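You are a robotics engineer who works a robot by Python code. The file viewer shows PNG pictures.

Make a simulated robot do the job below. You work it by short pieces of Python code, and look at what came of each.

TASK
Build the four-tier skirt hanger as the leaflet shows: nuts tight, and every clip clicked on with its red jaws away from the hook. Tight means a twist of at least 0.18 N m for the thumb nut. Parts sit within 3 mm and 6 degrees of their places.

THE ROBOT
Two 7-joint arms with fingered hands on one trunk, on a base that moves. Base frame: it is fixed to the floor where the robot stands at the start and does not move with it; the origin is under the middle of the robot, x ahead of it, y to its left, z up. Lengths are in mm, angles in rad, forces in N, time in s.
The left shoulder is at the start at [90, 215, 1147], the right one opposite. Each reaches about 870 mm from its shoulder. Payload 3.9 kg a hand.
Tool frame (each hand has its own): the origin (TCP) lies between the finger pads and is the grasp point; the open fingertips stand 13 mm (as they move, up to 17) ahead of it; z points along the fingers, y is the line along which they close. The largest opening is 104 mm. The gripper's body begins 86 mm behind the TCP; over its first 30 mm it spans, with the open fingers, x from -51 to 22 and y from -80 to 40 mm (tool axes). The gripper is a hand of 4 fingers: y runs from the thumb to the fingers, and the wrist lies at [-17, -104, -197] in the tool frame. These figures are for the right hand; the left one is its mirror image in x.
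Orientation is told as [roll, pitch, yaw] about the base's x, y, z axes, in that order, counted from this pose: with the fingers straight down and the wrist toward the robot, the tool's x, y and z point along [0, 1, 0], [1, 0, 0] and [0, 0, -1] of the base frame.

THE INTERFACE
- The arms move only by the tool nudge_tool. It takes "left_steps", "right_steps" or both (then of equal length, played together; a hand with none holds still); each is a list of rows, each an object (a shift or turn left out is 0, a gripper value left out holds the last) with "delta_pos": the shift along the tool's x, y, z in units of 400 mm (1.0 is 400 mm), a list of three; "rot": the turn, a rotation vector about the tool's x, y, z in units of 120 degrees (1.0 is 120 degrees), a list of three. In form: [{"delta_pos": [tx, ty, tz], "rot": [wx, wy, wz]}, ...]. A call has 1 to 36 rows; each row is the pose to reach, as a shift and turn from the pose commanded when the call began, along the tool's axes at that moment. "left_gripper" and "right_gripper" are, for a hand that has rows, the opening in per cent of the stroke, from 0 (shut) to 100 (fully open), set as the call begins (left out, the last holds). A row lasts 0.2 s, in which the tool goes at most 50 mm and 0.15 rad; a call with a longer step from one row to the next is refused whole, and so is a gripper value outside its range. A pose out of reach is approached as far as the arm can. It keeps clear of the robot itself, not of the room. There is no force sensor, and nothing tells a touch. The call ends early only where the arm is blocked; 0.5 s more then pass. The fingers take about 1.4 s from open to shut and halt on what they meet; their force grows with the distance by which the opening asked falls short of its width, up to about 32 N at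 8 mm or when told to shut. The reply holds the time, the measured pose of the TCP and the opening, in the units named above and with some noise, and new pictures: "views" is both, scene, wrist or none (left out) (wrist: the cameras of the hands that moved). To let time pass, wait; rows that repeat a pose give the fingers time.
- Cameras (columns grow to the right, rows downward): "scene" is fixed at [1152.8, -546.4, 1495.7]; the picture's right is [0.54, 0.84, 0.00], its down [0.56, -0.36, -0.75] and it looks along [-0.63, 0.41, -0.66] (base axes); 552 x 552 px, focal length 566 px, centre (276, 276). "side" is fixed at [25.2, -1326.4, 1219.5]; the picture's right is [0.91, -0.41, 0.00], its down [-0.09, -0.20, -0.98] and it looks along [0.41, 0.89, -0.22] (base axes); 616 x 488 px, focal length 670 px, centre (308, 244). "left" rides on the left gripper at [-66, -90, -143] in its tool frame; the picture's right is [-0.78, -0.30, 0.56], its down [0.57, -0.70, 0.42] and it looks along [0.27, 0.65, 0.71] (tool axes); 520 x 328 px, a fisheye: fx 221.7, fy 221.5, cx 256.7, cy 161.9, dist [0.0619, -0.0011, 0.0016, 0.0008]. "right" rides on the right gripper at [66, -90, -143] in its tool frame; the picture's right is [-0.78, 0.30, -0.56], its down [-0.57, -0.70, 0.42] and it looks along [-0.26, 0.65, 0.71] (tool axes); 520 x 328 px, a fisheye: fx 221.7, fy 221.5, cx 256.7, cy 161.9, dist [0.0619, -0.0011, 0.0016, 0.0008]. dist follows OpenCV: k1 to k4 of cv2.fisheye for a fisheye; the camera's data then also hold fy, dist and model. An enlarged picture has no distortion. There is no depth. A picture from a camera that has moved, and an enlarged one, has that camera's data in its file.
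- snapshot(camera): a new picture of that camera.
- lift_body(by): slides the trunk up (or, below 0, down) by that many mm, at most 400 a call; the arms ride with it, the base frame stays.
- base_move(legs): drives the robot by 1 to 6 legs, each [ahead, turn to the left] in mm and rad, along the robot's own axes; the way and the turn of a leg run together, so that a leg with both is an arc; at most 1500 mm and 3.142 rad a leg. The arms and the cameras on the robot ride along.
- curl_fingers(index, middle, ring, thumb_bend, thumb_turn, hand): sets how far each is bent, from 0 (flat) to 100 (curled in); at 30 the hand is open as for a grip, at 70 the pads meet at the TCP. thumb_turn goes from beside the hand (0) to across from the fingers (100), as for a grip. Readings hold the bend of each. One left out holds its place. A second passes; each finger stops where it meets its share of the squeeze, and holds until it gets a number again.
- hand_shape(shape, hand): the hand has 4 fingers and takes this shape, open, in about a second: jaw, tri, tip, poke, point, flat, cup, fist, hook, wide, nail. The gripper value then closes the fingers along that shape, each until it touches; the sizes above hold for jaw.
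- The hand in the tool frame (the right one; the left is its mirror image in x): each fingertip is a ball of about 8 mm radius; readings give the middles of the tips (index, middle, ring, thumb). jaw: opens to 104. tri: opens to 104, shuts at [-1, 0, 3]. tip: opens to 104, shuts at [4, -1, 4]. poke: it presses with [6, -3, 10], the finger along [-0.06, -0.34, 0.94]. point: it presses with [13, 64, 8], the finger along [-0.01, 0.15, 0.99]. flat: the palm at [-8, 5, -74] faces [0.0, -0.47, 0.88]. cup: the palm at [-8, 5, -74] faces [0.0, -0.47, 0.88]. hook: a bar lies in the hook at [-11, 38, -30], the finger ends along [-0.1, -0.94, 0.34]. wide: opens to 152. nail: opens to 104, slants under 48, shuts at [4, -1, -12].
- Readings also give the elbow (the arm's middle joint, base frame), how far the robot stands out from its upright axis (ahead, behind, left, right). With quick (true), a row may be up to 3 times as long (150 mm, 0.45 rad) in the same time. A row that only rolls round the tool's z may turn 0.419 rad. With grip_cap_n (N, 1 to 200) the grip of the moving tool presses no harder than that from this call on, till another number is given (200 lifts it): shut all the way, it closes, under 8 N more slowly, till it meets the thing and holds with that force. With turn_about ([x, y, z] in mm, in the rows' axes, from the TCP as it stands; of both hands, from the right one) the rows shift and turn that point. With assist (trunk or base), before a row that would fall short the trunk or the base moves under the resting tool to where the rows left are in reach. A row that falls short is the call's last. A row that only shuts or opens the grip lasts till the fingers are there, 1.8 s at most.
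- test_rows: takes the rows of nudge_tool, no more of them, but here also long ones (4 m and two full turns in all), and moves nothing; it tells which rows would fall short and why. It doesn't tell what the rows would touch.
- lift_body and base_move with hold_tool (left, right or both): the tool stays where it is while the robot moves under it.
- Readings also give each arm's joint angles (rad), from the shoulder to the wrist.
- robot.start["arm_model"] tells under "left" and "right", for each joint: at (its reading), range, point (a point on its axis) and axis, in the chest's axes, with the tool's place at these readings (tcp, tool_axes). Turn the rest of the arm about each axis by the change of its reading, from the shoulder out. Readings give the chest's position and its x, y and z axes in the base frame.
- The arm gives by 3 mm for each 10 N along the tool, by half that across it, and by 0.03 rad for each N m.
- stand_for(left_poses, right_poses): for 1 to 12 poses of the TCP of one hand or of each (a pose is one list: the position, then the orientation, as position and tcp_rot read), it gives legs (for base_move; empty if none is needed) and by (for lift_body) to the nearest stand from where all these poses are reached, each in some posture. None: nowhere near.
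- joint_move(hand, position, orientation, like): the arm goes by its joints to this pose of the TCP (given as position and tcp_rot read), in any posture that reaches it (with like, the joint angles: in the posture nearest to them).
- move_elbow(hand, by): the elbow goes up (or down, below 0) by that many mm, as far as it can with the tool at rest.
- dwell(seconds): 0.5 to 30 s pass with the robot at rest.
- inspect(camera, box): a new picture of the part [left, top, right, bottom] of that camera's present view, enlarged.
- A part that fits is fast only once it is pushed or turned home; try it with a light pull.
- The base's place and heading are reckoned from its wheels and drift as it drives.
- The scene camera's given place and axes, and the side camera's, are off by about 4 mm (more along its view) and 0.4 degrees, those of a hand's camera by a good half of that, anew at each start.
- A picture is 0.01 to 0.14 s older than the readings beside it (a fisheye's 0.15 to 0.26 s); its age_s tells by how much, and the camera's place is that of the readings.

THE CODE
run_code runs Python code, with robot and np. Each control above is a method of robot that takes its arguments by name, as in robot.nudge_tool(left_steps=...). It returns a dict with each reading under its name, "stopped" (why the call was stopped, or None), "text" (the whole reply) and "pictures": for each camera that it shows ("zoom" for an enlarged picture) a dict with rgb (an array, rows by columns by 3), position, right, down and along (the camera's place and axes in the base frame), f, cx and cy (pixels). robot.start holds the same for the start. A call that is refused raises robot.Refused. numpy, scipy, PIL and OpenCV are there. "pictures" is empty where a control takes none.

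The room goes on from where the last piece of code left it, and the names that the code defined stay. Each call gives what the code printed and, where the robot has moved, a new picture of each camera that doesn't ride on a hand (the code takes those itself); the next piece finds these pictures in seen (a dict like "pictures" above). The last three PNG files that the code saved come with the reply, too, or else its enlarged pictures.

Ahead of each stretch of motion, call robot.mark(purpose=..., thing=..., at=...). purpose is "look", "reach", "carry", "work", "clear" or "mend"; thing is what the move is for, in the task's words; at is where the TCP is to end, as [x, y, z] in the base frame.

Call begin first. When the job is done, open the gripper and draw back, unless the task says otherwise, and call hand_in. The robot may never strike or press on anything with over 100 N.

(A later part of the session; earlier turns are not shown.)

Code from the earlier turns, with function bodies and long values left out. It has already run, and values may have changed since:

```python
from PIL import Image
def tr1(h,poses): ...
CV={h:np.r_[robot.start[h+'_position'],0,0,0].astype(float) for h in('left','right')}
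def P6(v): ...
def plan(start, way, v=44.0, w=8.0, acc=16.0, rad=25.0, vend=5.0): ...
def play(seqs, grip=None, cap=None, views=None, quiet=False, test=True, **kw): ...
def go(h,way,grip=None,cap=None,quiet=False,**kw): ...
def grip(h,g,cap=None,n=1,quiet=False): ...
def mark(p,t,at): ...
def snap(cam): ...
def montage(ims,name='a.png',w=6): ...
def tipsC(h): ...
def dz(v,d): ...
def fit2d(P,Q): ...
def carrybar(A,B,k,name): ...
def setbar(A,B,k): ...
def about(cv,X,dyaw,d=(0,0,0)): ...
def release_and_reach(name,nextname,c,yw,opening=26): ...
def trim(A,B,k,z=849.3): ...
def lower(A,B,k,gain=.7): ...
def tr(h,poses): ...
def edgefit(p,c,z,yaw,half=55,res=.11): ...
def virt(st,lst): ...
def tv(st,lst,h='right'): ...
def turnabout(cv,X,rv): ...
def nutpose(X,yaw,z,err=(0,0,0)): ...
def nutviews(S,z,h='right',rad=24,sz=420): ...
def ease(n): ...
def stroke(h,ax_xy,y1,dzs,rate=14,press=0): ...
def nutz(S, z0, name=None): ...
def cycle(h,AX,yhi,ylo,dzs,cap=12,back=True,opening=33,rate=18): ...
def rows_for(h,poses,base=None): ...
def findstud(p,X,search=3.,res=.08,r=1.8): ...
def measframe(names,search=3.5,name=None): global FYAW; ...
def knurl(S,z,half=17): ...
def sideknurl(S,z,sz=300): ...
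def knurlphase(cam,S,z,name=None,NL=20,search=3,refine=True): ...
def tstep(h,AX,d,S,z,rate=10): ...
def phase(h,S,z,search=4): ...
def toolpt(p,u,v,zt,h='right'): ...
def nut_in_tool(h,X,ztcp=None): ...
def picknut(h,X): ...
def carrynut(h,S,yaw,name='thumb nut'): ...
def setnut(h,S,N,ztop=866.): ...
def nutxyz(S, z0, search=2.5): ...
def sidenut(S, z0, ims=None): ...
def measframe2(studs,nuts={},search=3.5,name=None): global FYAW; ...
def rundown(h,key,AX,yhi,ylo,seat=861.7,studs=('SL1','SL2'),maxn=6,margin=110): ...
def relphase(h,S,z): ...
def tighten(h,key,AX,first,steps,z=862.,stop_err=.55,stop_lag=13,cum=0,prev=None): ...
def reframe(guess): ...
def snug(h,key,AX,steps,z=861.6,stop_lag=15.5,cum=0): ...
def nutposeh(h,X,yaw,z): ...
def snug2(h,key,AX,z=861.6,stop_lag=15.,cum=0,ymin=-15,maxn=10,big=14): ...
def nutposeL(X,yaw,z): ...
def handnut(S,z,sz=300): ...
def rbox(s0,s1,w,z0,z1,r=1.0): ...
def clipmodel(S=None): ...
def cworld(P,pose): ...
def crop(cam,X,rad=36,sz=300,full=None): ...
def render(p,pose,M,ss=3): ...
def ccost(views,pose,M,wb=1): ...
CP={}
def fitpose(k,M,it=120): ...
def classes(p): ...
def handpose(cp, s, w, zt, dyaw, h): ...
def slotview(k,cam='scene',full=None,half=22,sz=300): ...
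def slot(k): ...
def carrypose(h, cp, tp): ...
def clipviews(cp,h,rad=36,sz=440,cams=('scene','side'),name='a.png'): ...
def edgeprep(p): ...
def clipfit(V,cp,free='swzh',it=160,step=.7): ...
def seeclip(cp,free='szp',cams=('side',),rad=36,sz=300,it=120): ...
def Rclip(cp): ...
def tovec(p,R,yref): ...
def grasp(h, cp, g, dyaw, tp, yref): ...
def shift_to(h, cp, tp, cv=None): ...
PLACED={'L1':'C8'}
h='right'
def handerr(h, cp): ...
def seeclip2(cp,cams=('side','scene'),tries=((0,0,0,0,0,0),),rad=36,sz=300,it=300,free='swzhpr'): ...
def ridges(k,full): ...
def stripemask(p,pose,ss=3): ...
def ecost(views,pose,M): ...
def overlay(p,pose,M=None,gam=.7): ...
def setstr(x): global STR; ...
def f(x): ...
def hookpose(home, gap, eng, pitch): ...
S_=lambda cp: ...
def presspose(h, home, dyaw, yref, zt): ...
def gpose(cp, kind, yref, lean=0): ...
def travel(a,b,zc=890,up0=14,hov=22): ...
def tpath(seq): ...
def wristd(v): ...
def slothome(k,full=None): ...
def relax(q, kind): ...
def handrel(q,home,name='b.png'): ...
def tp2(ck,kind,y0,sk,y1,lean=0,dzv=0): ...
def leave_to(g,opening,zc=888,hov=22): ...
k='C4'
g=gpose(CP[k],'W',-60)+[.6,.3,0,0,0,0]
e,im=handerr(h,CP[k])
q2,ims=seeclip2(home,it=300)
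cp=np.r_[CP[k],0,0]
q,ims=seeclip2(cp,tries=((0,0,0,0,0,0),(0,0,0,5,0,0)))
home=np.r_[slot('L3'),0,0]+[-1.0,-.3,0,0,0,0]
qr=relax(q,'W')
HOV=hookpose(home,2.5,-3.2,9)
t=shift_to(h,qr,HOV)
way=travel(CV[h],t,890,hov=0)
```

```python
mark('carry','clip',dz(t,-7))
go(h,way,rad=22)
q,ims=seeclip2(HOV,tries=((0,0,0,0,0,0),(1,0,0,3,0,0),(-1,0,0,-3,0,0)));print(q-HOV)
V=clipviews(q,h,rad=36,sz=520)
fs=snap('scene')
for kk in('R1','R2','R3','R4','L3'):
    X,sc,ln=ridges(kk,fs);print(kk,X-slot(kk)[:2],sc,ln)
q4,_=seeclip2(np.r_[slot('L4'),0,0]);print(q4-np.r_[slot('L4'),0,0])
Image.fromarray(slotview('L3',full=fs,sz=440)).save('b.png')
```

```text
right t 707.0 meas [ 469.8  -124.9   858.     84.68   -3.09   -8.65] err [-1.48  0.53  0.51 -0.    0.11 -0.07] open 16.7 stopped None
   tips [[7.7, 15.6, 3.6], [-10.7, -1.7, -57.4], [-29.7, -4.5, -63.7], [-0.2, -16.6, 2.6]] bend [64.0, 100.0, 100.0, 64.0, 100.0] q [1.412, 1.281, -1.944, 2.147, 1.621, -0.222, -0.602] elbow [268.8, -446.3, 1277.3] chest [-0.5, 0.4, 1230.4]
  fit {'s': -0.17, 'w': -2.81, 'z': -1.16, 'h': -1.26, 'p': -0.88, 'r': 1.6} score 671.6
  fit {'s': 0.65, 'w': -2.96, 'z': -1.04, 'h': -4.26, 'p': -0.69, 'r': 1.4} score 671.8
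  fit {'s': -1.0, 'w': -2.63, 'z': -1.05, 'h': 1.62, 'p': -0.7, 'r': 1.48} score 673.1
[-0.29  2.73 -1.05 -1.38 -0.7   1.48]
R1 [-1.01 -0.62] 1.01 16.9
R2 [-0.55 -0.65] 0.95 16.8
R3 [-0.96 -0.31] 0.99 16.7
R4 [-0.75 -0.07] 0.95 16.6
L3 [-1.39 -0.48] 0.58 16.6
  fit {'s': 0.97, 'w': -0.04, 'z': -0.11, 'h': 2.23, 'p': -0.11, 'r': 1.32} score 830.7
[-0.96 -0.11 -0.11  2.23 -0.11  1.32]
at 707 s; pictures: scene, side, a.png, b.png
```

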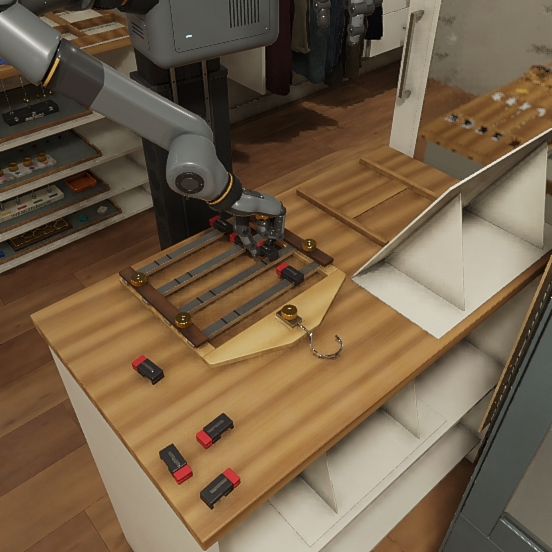

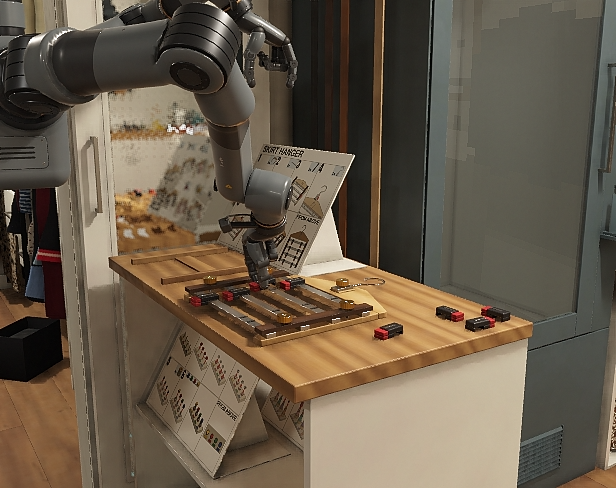

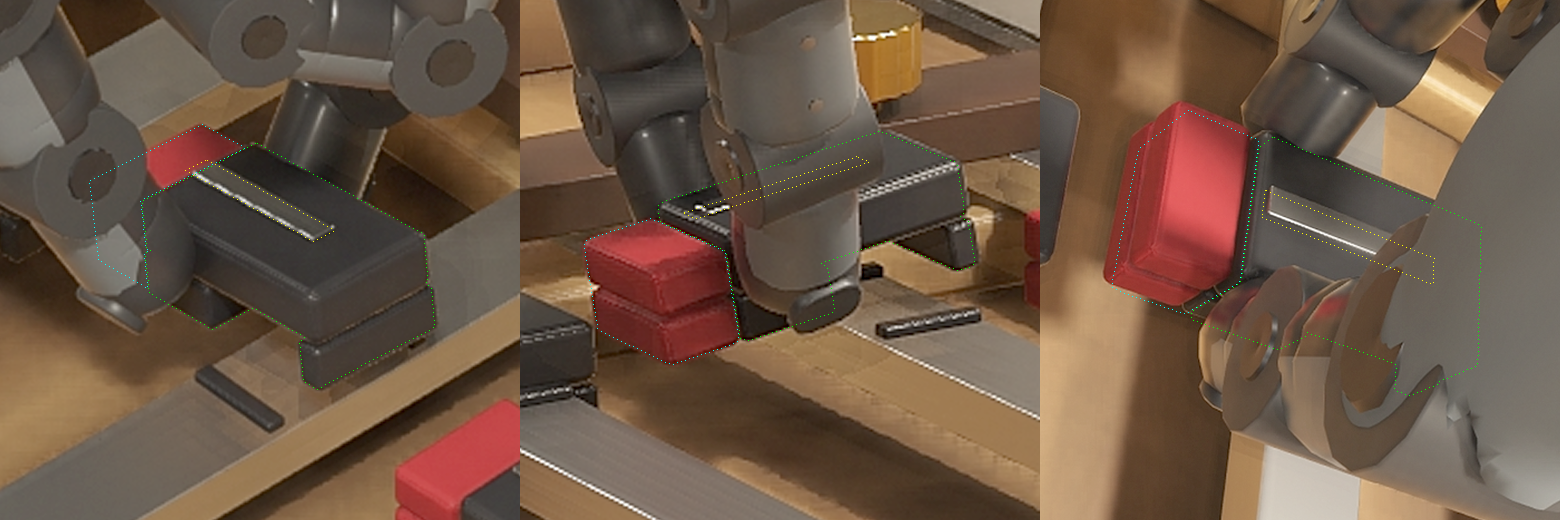

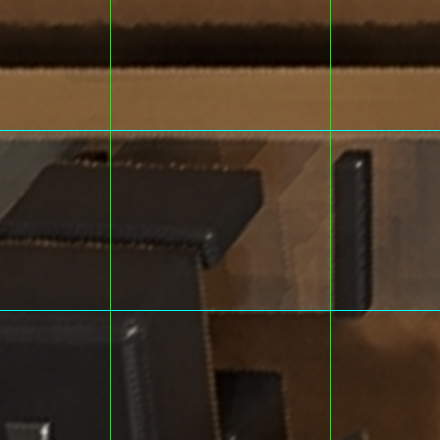

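```python
home=np.r_[slot('L3'),0,0]+[-1.35,-.4,0,.4,0,0]
def hookin(q,home):
    cv0=CV[h].copy();S_=lambda cp:shift_to(h,q,cp,cv0)
    way=[(S_(hookpose(home,2.0,-1.2,10)),8),(S_(hookpose(home,1.8,2.2,10.5)),3),(S_(hookpose(home,.1,2.3,10.5)),2)]
    P=plan(CV[h],way,rad=.8,vend=2,w=20);play({h:P})
    A=hookpose(home,.1,2.3,10.5);q2,ims=seeclip2(A,tries=((0,0,0,0,0,0),(0,0,-1,3,-2,0),(0,0,0,-3,0,0)),it=330);print('off aim',q2-A)
    clipviews(q2,h,rad=36,sz=440,name='b.png');return q2
def seat(q,home):
    cv0=CV[h].copy();S_=lambda cp:shift_to(h,q,cp,cv0)
    A_=hookpose(home,.1,2.8,9.5);B_=home+[0,0,1.6,0,2.5,0]
    P=plan(CV[h],[(S_(A_),4),(S_(B_),5)],rad=.8,vend=2,w=20);play({h:P})
    q2,ims=seeclip2(B_,tries=((0,0,0,0,0,0),(0,0,1.5,1,4,0)),it=330);print('seated',q2-home)
    clipviews(q2,h,rad=36,sz=440);return q2
q=hookin(q,home)
d=q-hookpose(home,.1,2.3,10.5)
if abs(d[:3]).max()<1.5 and abs(d[3:]).max()<4.5:q=seat(q,home)
```

```text
right t 707.9 meas [ 471.5  -127.2   851.7    86.63   -4.98  -10.66] err [-1.76  1.64 -0.9  -0.21  0.13 -0.25] open 16.4 stopped None
   tips [[7.8, 14.5, 4.1], [-10.7, -1.7, -57.4], [-29.7, -4.5, -63.7], [0.7, -16.5, 2.7]] bend [64.0, 100.0, 100.0, 64.0, 100.0] q [1.353, 1.29, -1.888, 2.122, 1.765, -0.211, -0.813] elbow [266.2, -449.9, 1269.0] chest [-0.2, 0.8, 1234.1]
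  fit {'s': -0.1, 'w': 0.11, 'z': -0.82, 'h': 1.11, 'p': -1.39, 'r': 0.63} score 668.6
  fit {'s': -0.11, 'w': 0.03, 'z': 0.18, 'h': -1.95, 'p': 0.69, 'r': 0.24} score 669.1
  fit {'s': -0.17, 'w': 0.06, 'z': -0.8, 'h': 3.84, 'p': -1.27, 'r': 0.12} score 669.5
off aim [ 0.17 -0.04 -0.8   0.84 -1.27  0.12]
right t 709.1 meas [ 471.1  -127.6   849.9    85.66   -3.32   -4.13] err [-3.5   0.73 -0.33  0.14  0.3  -0.3 ] open 16.4 stopped None
   tips [[7.8, 14.5, 4.1], [-10.7, -1.7, -57.4], [-29.7, -4.5, -63.7], [0.7, -16.5, 2.7]] bend [64.0, 100.0, 100.0, 64.0, 100.0] q [1.306, 1.251, -1.777, 2.042, 1.946, -0.374, -0.892] elbow [271.6, -444.1, 1255.9] chest [0.1, 0.8, 1234.1]
  fit {'s': -0.29, 'w': -0.16, 'z': 0.1, 'h': 1.29, 'p': 1.19, 'r': 0.8} score 641.6
  fit {'s': -0.33, 'w': -0.12, 'z': -1.1, 'h': 0.08, 'p': -2.18, 'r': 0.14} score 641.3
seated [0.26 0.21 1.7  1.29 3.69 0.8 ]
at 709 s; pictures: scene, side, b.png, a.png
```

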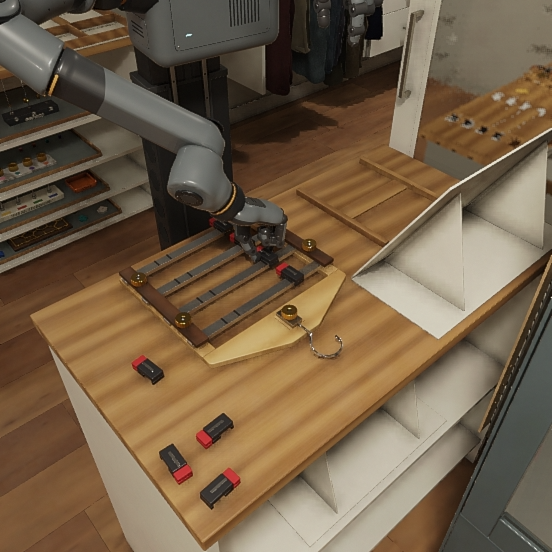

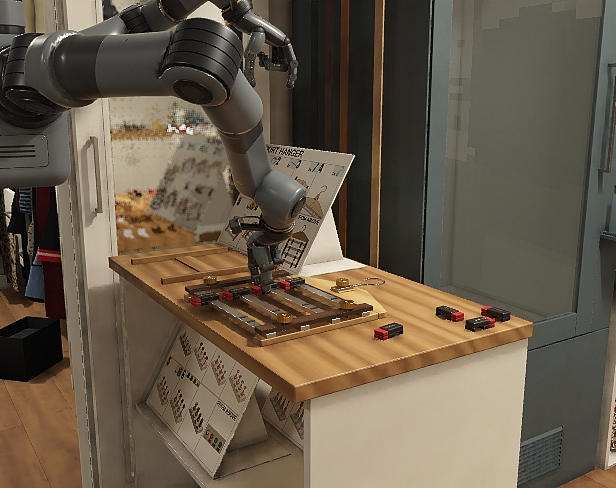

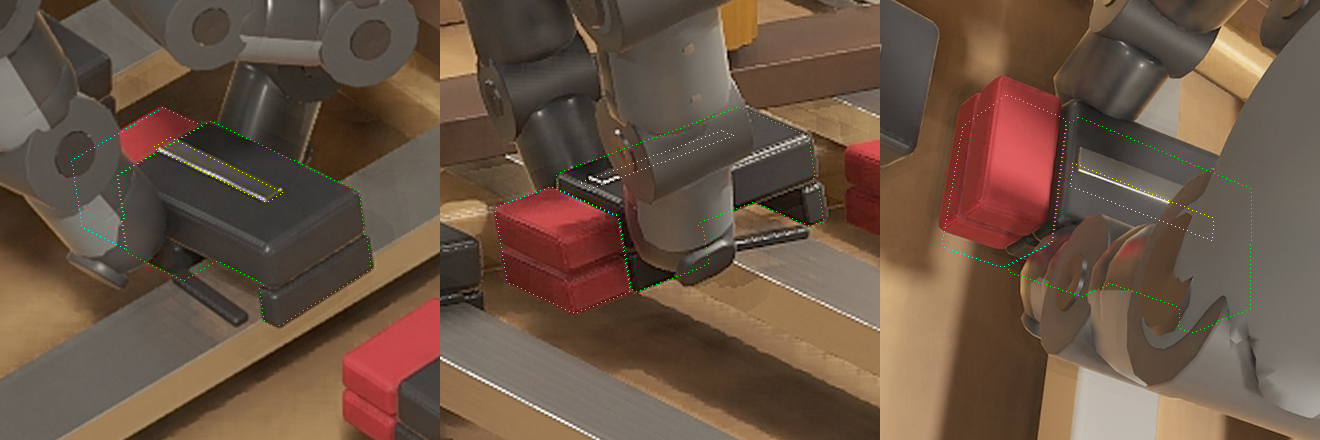

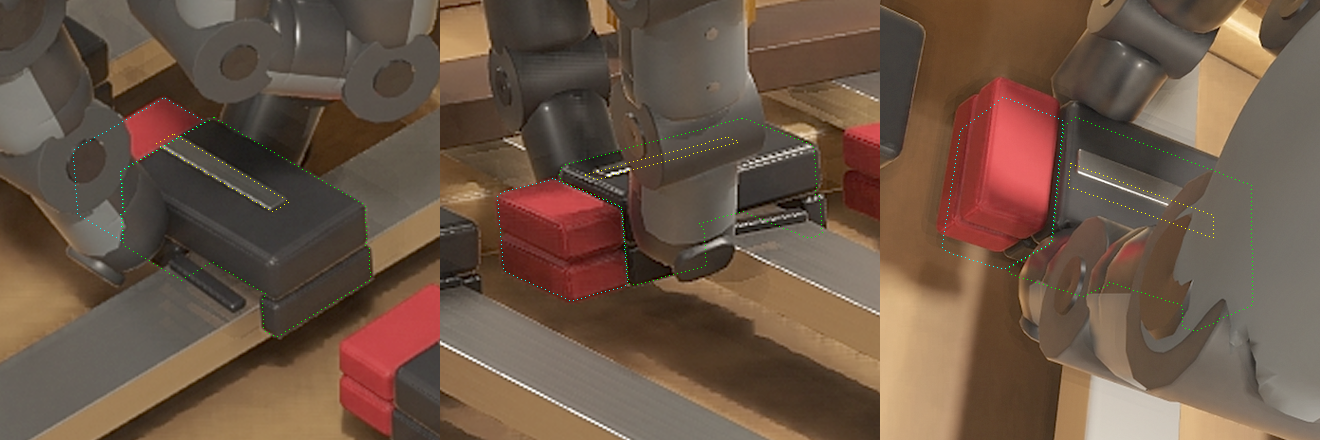

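```python
def presshome(home,kind,yref):
    dy=-103 if kind=='W' else 77
    pp=grasp(h,home,(0,0,28.5),dy,(3.0,-2.4,0),yref);mark('work','clip',pp)
    c0=CV[h].copy();a=c0.copy();a[2]=pp[2]+4
    play({h:[c0,c0]+list(plan(c0,[(a,10),(dz(pp,5),10)],rad=5))},grip=29,cap=10,quiet=True)
    q2,ims=seeclip2(home+[0,0,1.2,0,3,0],tries=((0,0,0,0,0,0),(0,0,.8,0,4,0)),it=300);print('loose',q2-home)
    if np.abs((q2-home)[:2]).max()>1.6 or abs(q2[3]-home[3])>4 or q2[2]-home[2]>3.2:
        clipviews(q2,h);raise RuntimeError('clip off its marks')
    play({h:[CV[h]]},0,10,test=False,quiet=True)
    go(h,[(dz(pp,-1.5),3),(dz(pp,-5),2)],rad=.8,vend=2)
    q2,ims=seeclip2(home,it=300);print('pressed',q2-home);clipviews(q2,h,name='b.png')
    return pp,q2
def pullcheck(pp,home,kind,yref):
    go(h,[(dz(pp,3),6)],vend=4,quiet=True)
    q2,ims=seeclip2(home,it=300);print('unloaded',q2-home)
    gP=gpose(q2*[1,1,0,1,0,0]+[0,0,home[2],0,0,0],kind,yref)+[0,0,.4,0,0,0];a=gP.copy();a[2]=CV[h][2]
    go(h,[(a,7),(gP,6)],rad=3,grip=30,cap=10,quiet=True);grip(h,0,cap=10,quiet=True)
    go(h,[(dz(gP,3),3)],vend=2)
    q2,ims=seeclip2(home,tries=((0,0,0,0,0,0),(0,0,2.5,0,0,0)),it=300);print('pulled',q2-home);clipviews(q2,h);return q2
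pp,q=presshome(home,'W',86)
if q[2]-home[2]<.45:q=pullcheck(pp,home,'W',86)
```

```text
fit {'s': -0.62, 'w': 0.32, 'z': 0.12, 'h': -0.34, 'p': -0.2, 'r': 2.7} score 654.1
  fit {'s': -0.98, 'w': 0.37, 'z': -0.44, 'h': -1.25, 'p': -3.34, 'r': 2.18} score 654.2
loose [ 1.03 -0.2   1.56 -1.25  3.66  2.18]
right t 714.5 meas [ 491.   -120.5   861.6    86.86    0.17   -0.34] err [-0.97  0.61  5.3   0.23  0.17 -0.34] open 0.2 stopped None
   tips [[6.3, 1.0, 3.1], [-10.5, -2.1, -54.8], [-30.2, -4.4, -62.2], [-2.3, -5.9, 1.3]] bend [71.0, 99.0, 100.0, 70.0, 100.0] q [1.354, 1.169, -1.745, 1.939, 2.018, -0.513, -0.874] elbow [292.8, -427.3, 1262.1] chest [-1.0, -1.2, 1233.1]
  fit {'s': -0.08, 'w': 0.01, 'z': -0.16, 'h': 0.97, 'p': -0.29, 'r': 1.12} score 716.8
pressed [ 0.08  0.   -0.16  0.97 -0.29  1.12]
  fit {'s': -0.14, 'w': 0.03, 'z': -0.13, 'h': 0.83, 'p': -0.23, 'r': 1.35} score 751.9
unloaded [ 0.14 -0.   -0.13  0.83 -0.23  1.35]
right t 721.3 meas [ 473.9  -125.2   851.2    87.32    0.11   -0.23] err [-1.99  0.38 -0.6  -0.14  0.11 -0.23] open 15.9 stopped None
   tips [[8.4, 14.0, 3.9], [-10.5, -3.1, -57.3], [-29.8, -4.7, -63.8], [-0.3, -17.5, 3.0]] bend [65.0, 100.0, 100.0, 63.0, 100.0] q [1.33, 1.199, -1.759, 1.988, 1.977, -0.487, -0.867] elbow [285.3, -430.9, 1258.3] chest [0.6, -0.0, 1233.0]
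  fit {'s': 1.71, 'w': 1.17, 'z': 1.09, 'h': 2.17, 'p': -7.46, 'r': -0.84} score 532.6
  fit {'s': -0.16, 'w': -0.62, 'z': 0.77, 'h': 1.69, 'p': -2.24, 'r': 1.2} score 632.3
pulled [ 0.06  0.64  3.27  1.69 -2.24  1.2 ]
at 721 s; pictures: scene, side, b.png, a.png
```

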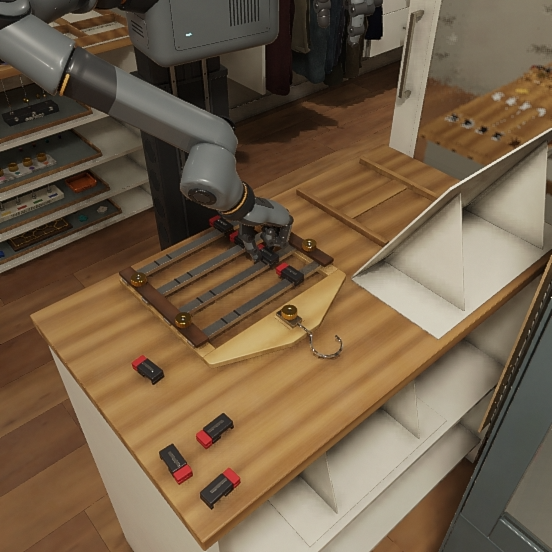

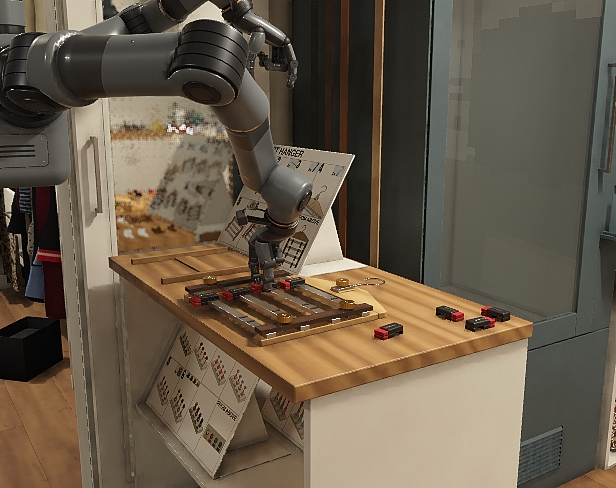

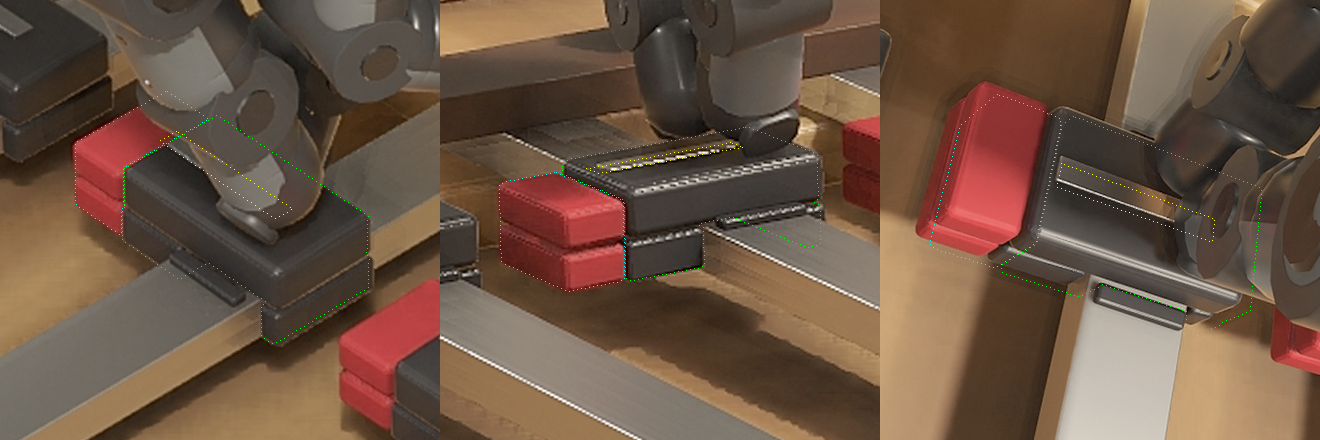

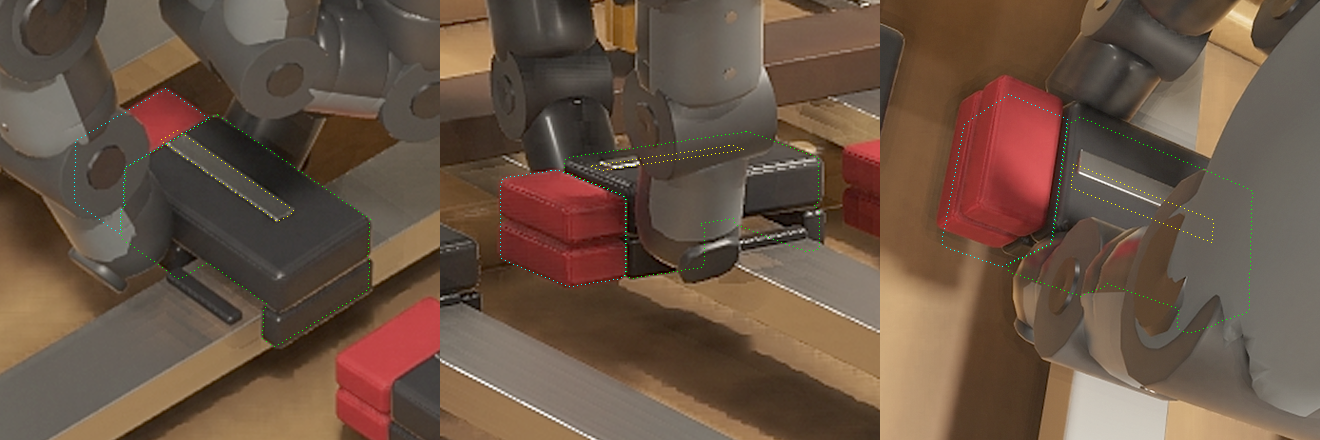

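```python
mark('mend','clip',dz(CV[h],7))
cv0=CV[h].copy();qq=q.copy();HOV=hookpose(home,2.0,-3.0,9)
P=plan(CV[h],[(dz(cv0,6.5),3),(shift_to(h,qq,HOV,cv0),10)],rad=1,vend=2,w=20);play({h:P})
q,ims=seeclip2(HOV,tries=((0,0,0,0,0,0),(1,0,0,3,0,0),(-1,0,0,-3,0,0)));print(q-HOV)
fs=snap('scene')
for kk in('R1','R2','R3','R4','L3'):
    X,sc,ln=ridges(kk,fs);print(kk,X-slot(kk)[:2],sc,ln)
for kk in('L1','L2','L4'):
    q4,_=seeclip2(np.r_[slot(kk),0,0]+[-.8,0,0,1,0,0]);print(kk,q4-np.r_[slot(kk),0,0])
V=clipviews(q,h,rad=36,sz=440)
```

```text
right t 722.7 meas [ 468.6  -126.5   857.6    86.34   -3.67  -10.54] err [-2.75  0.41  0.31  0.14  0.16  0.1 ] open 15.9 stopped None
   tips [[8.4, 14.0, 3.9], [-10.5, -3.1, -57.3], [-29.8, -4.7, -63.8], [-0.3, -17.5, 3.0]] bend [65.0, 100.0, 100.0, 63.0, 100.0] q [1.405, 1.288, -1.957, 2.154, 1.609, -0.194, -0.646] elbow [268.5, -444.3, 1276.9] chest [-0.1, 1.1, 1232.1]
  fit {'s': 0.78, 'w': -1.31, 'z': 0.75, 'h': 1.91, 'p': 1.45, 'r': -0.24} score 674.3
  fit {'s': 1.74, 'w': -1.54, 'z': 0.75, 'h': -0.93, 'p': 1.34, 'r': -0.23} score 675.2
  fit {'s': -0.08, 'w': -1.08, 'z': 0.73, 'h': 5.22, 'p': 1.23, 'r': 0.09} score 674.1
[-1.04  1.12  0.75  2.07  1.34 -0.23]
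R1 [-0.96 -0.61] 1.01 17.0
R2 [-0.52 -0.54] 0.94 16.9
R3 [-0.91 -0.3 ] 0.99 16.8
R4 [-0.75 -0.07] 0.93 16.6
L3 [ 0.71 -0.04] 0.76 12.5
  fit {'s': 0.46, 'w': 0.55, 'z': -0.04, 'h': -0.54, 'p': 0.03, 'r': 0.68} score 822.3
L1 [-1.15 -0.63 -0.04  0.46  0.03  0.68]
  fit {'s': -0.21, 'w': 0.46, 'z': -0.06, 'h': 0.68, 'p': -0.0, 'r': 1.06} score 641.5
L2 [-0.51 -0.42 -0.06  1.68 -0.    1.06]
  fit {'s': 0.09, 'w': 0.05, 'z': -0.08, 'h': 1.18, 'p': -0.08, 'r': 1.13} score 832.0
L4 [-0.88 -0.07 -0.08  2.18 -0.08  1.13]
at 723 s; pictures: scene, side, a.png
```

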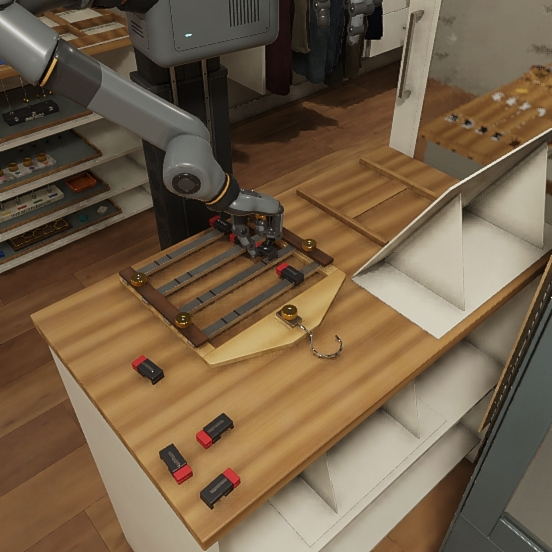

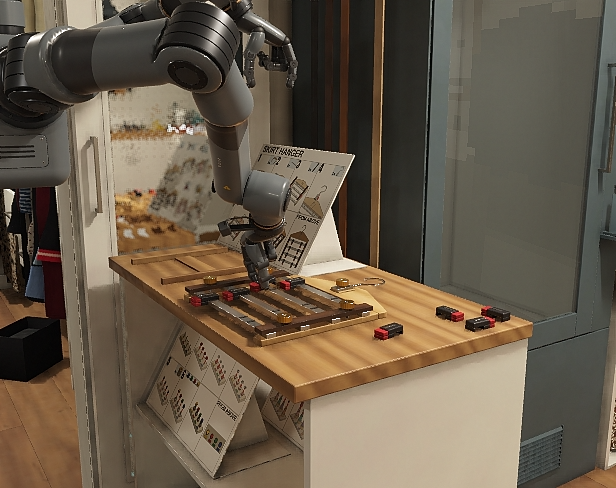

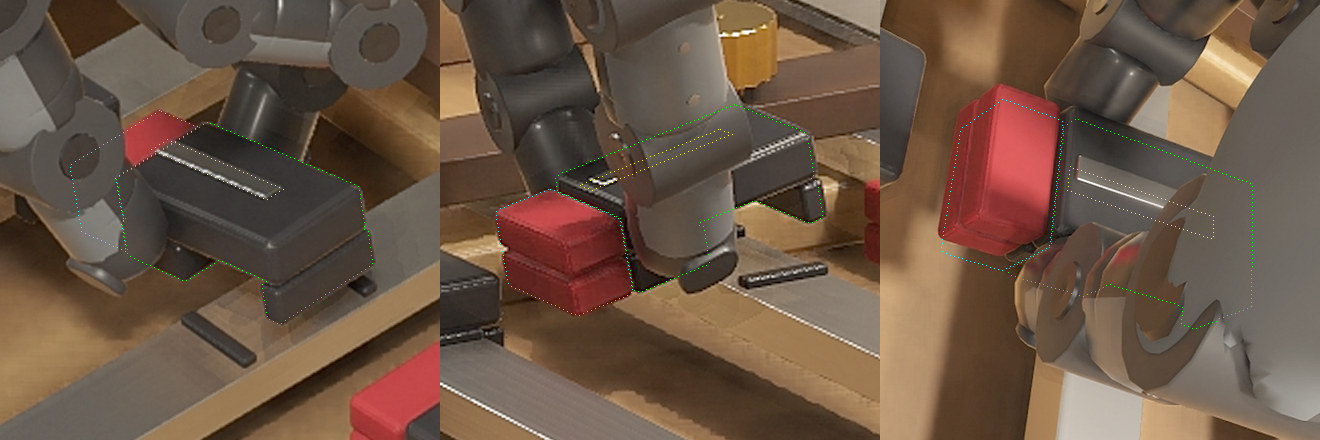

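```python
mark('carry','clip',dz(CV[h],-7))
q=hookin(q,home)
d=q-hookpose(home,.1,2.3,10.5)
assert abs(d[:3]).max()<1.5 and abs(d[3:]).max()<4.5
q=seat(q,home)
assert abs((q-home)[:2]).max()<1.2 and q[2]-home[2]<3.2
def presshome(home,kind,yref,depth=7.5):
    dy=-103 if kind=='W' else 77
    pp=grasp(h,home,(0,0,28.5),dy,(3.0,-2.4,0),yref);mark('work','clip',pp)
    c0=CV[h].copy();a=c0.copy();a[2]=pp[2]+4
    play({h:[c0,c0]+list(plan(c0,[(a,10),(dz(pp,5),10)],rad=5))},grip=29,cap=10,quiet=True)
    q2,ims=seeclip2(home+[0,0,1.2,0,3,0],tries=((0,0,0,0,0,0),(0,0,.8,0,4,0)),it=300);print('loose',q2-home)
    if np.abs((q2-home)[:2]).max()>1.6 or abs(q2[3]-home[3])>4 or q2[2]-home[2]>3.2:
        clipviews(q2,h);raise RuntimeError('clip off its marks')
    play({h:[CV[h]]},0,10,test=False,quiet=True)
    go(h,[(dz(pp,-1.5),3),(dz(pp,-depth),2.5)],rad=.8,vend=2)
    q2,ims=seeclip2(home,it=300);print('pressed',q2-home);clipviews(q2,h,name='b.png')
    return pp,q2
pp,q=presshome(home,'W',86)
```

```text
right t 723.7 meas [ 471.7  -126.2   851.2    84.11   -3.55  -10.83] err [-2.33  0.93 -0.25  0.01  0.11  0.03] open 16.1 stopped None
   tips [[8.4, 14.0, 3.9], [-10.5, -3.1, -57.3], [-29.8, -4.7, -63.8], [-0.3, -17.5, 3.0]] bend [65.0, 100.0, 100.0, 63.0, 100.0] q [1.375, 1.292, -1.967, 2.155, 1.381, -0.168, -0.428] elbow [269.0, -451.6, 1267.8] chest [0.1, 0.4, 1228.8]
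  fit {'s': -0.23, 'w': 0.62, 'z': -0.14, 'h': 0.33, 'p': -0.18, 'r': 0.6} score 663.6
  fit {'s': -0.23, 'w': 0.47, 'z': 0.79, 'h': -2.82, 'p': 1.75, 'r': 0.05} score 663.5
  fit {'s': -0.3, 'w': 0.47, 'z': -0.17, 'h': 3.13, 'p': -0.15, 'r': 0.07} score 664.0
off aim [ 0.36 -0.43 -0.17  0.13 -0.15  0.07]
right t 724.9 meas [ 473.6  -124.6   848.9    83.82   -1.43   -3.44] err [-1.71  1.81  0.27  0.19  0.15 -0.16] open 17.4 stopped None
   tips [[8.4, 14.0, 3.9], [-10.5, -3.1, -57.3], [-30.0, -4.2, -63.9], [0.3, -17.9, 4.0]] bend [65.0, 100.0, 100.0, 62.0, 100.0] q [1.388, 1.232, -1.871, 2.063, 1.847, -0.333, -0.733] elbow [278.8, -435.2, 1265.6] chest [0.3, 0.5, 1228.8]
  fit {'s': -0.47, 'w': -0.09, 'z': 0.49, 'h': -1.66, 'p': 0.46, 'r': 1.1} score 636.9
  fit {'s': -0.45, 'w': -0.15, 'z': -0.97, 'h': -2.54, 'p': -3.44, 'r': 0.84} score 637.6
seated [ 0.41  0.23  2.13 -1.54  3.06  0.84]
  fit {'s': -0.75, 'w': -0.17, 'z': 0.33, 'h': -0.61, 'p': 0.26, 'r': 0.94} score 671.8
  fit {'s': -0.63, 'w': -0.16, 'z': -0.5, 'h': -0.45, 'p': -3.86, 'r': 1.08} score 672.1
loose [ 0.59  0.26  1.5  -0.45  3.14  1.08]
right t 730.8 meas [ 489.2  -120.5   862.5    86.4     0.34   -0.69] err [-2.77  0.61  8.7  -0.23  0.34 -0.69] open 0.0 stopped None
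   tips [[6.6, 2.7, 4.7], [-11.3, -4.3, -49.9], [-30.1, -6.2, -58.1], [-1.4, -5.8, 3.5]] bend [70.0, 95.0, 98.0, 70.0, 100.0] q [1.36, 1.178, -1.744, 1.953, 1.998, -0.515, -0.846] elbow [290.9, -431.7, 1258.1] chest [-1.5, -0.1, 1228.9]
  fit {'s': -0.21, 'w': -0.01, 'z': -0.19, 'h': 0.36, 'p': -0.29, 'r': 1.24} score 723.6
pressed [ 0.21  0.04 -0.19  0.36 -0.29  1.24]
at 731 s; pictures: scene, side, a.png, b.png
```

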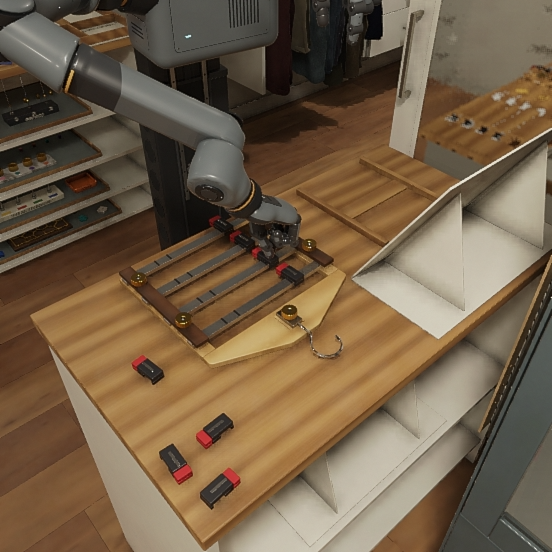

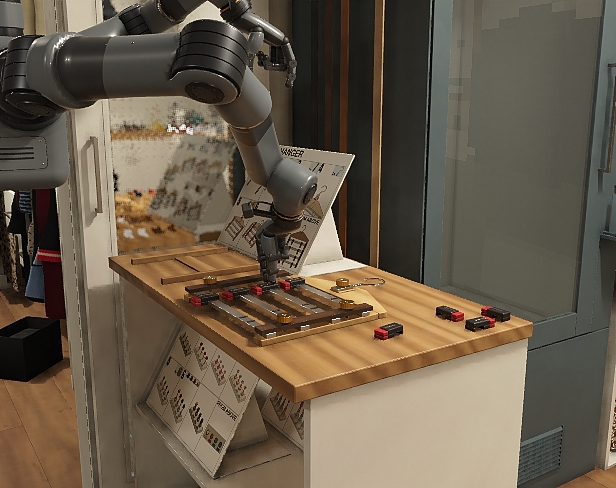

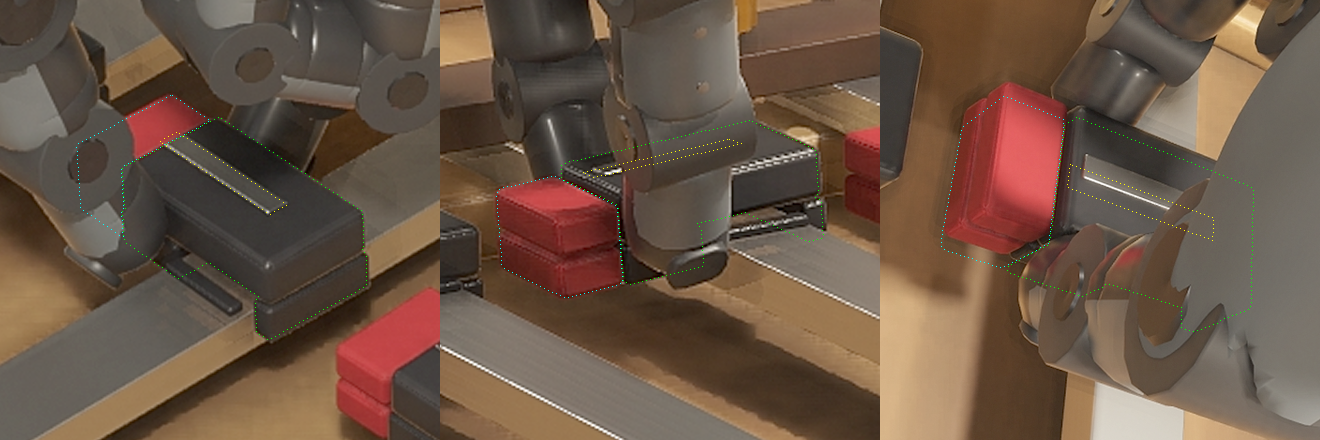

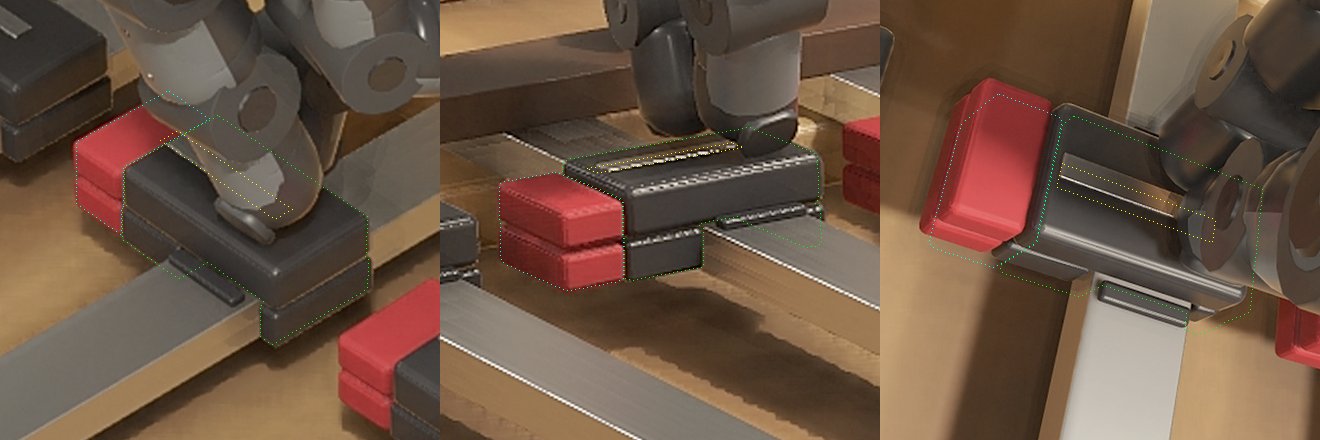

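```python
def pullcheck(pp,home,kind,yref,pull=2.0):
    go(h,[(dz(pp,3),6)],vend=4,quiet=True)
    q2,ims=seeclip2(home,it=300);print('unloaded',q2-home)
    gP=gpose(q2*[1,1,0,1,0,0]+[0,0,home[2],0,0,0],kind,yref)+[0,0,.4,0,0,0];a=gP.copy();a[2]=CV[h][2]
    go(h,[(a,7),(gP,6)],rad=3,grip=30,cap=10,quiet=True);grip(h,0,cap=10)
    q2,ims=seeclip2(home,tries=((0,0,0,0,0,0),(0,0,1,0,0,0)),it=300);print('gripped',q2-home)
    go(h,[(dz(gP,pull),2)],vend=1.5)
    q2,ims=seeclip2(home,tries=((0,0,0,0,0,0),(0,0,pull,0,0,0)),it=300);print('pulled',q2-home);clipviews(q2,h);return q2
q=pullcheck(pp,home,'W',86)
```

```text
fit {'s': -0.23, 'w': 0.1, 'z': -0.11, 'h': 0.33, 'p': -0.14, 'r': 1.32} score 742.6
unloaded [ 0.25 -0.06 -0.11  0.33 -0.14  1.32]
right t 736.2 meas [ 472.9  -125.4   849.1    86.92    0.23   -0.11] err [-3.08  0.13  0.3  -0.05  0.23 -0.11] open 15.8 stopped None
   tips [[8.2, 13.5, 3.5], [-11.1, -3.4, -50.4], [-30.0, -7.2, -57.0], [-1.3, -17.9, 2.7]] bend [65.0, 96.0, 98.0, 63.0, 100.0] q [1.351, 1.201, -1.78, 1.998, 1.976, -0.478, -0.85] elbow [286.8, -433.0, 1256.0] chest [-1.2, -1.2, 1229.9]
  fit {'s': -0.48, 'w': -0.19, 'z': -0.2, 'h': -0.17, 'p': -0.1, 'r': 0.83} score 658.9
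  fit {'s': -0.43, 'w': -0.24, 'z': -1.31, 'h': 0.07, 'p': -0.45, 'r': 1.06} score 657.3
gripped [ 0.44  0.27 -0.2  -0.17 -0.1   0.83]
right t 737.0 meas [ 473.2  -125.3   849.4    86.92    0.23   -0.11] err [-2.78  0.23 -1.4  -0.05  0.23 -0.11] open 16.3 stopped None
   tips [[8.2, 13.5, 3.5], [-10.8, -2.9, -56.9], [-29.8, -5.8, -63.2], [0.7, -19.2, 2.8]] bend [65.0, 100.0, 100.0, 62.0, 100.0] q [1.351, 1.201, -1.778, 1.998, 1.974, -0.48, -0.848] elbow [286.8, -433.0, 1256.0] chest [-0.9, -1.4, 1229.9]
  fit {'s': -0.63, 'w': -0.26, 'z': -0.11, 'h': -0.27, 'p': 0.13, 'r': 0.59} score 654.3
  fit {'s': -0.61, 'w': -0.26, 'z': -2.16, 'h': -0.26, 'p': 0.01, 'r': 0.59} score 654.5
pulled [ 0.56  0.36 -0.16 -0.26  0.01  0.59]
at 737 s; pictures: scene, side, a.png
```

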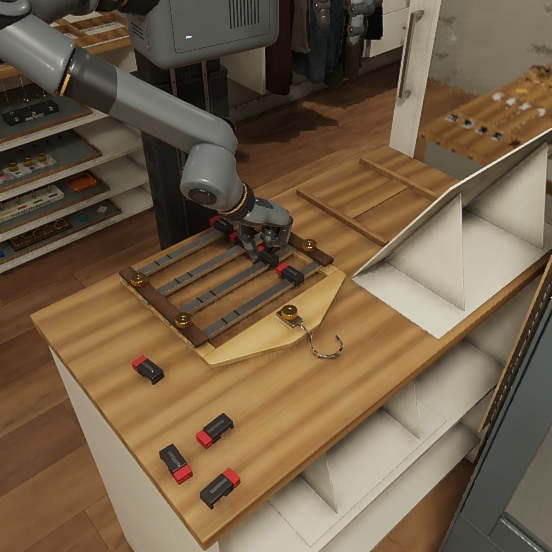

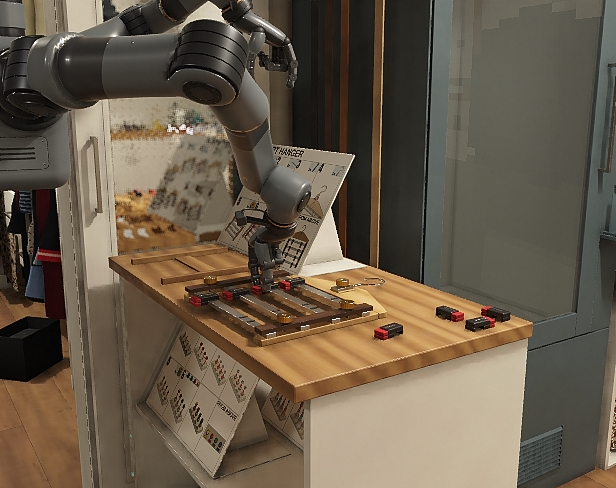

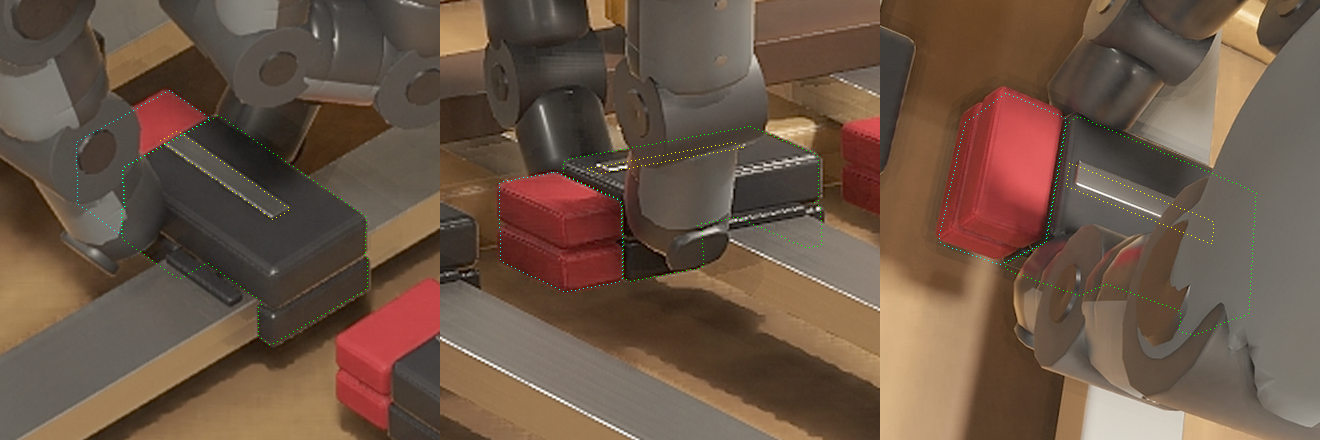

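```python
go(h,[(dz(CV[h],1.1),2)],vend=1.5)
q2,ims=seeclip2(home,tries=((0,0,0,0,0,0),(0,0,3,0,0,0)),it=300);print('pulled',q2-home);V=clipviews(q2,h)
```

```text
right t 737.6 meas [ 472.4  -123.7   854.     87.03    0.11   -0.23] err [-3.58  1.83  2.1   0.07  0.11 -0.23] open 16.3 stopped None
   tips [[8.2, 13.5, 3.5], [-11.2, -2.3, -58.4], [-30.2, -5.0, -64.5], [-1.4, -18.5, 2.8]] bend [65.0, 100.0, 100.0, 62.0, 100.0] q [1.354, 1.206, -1.775, 2.002, 1.977, -0.483, -0.848] elbow [285.5, -432.7, 1258.8] chest [-1.4, -1.1, 1230.0]
  fit {'s': 0.24, 'w': 0.75, 'z': 0.38, 'h': 1.78, 'p': -2.37, 'r': -0.34} score 428.9
  fit {'s': -0.91, 'w': -0.71, 'z': -0.48, 'h': 0.5, 'p': -3.51, 'r': 1.27} score 657.9
pulled [ 0.78  0.85  2.52  0.5  -3.51  1.27]
at 738 s; pictures: scene, side, a.png
```

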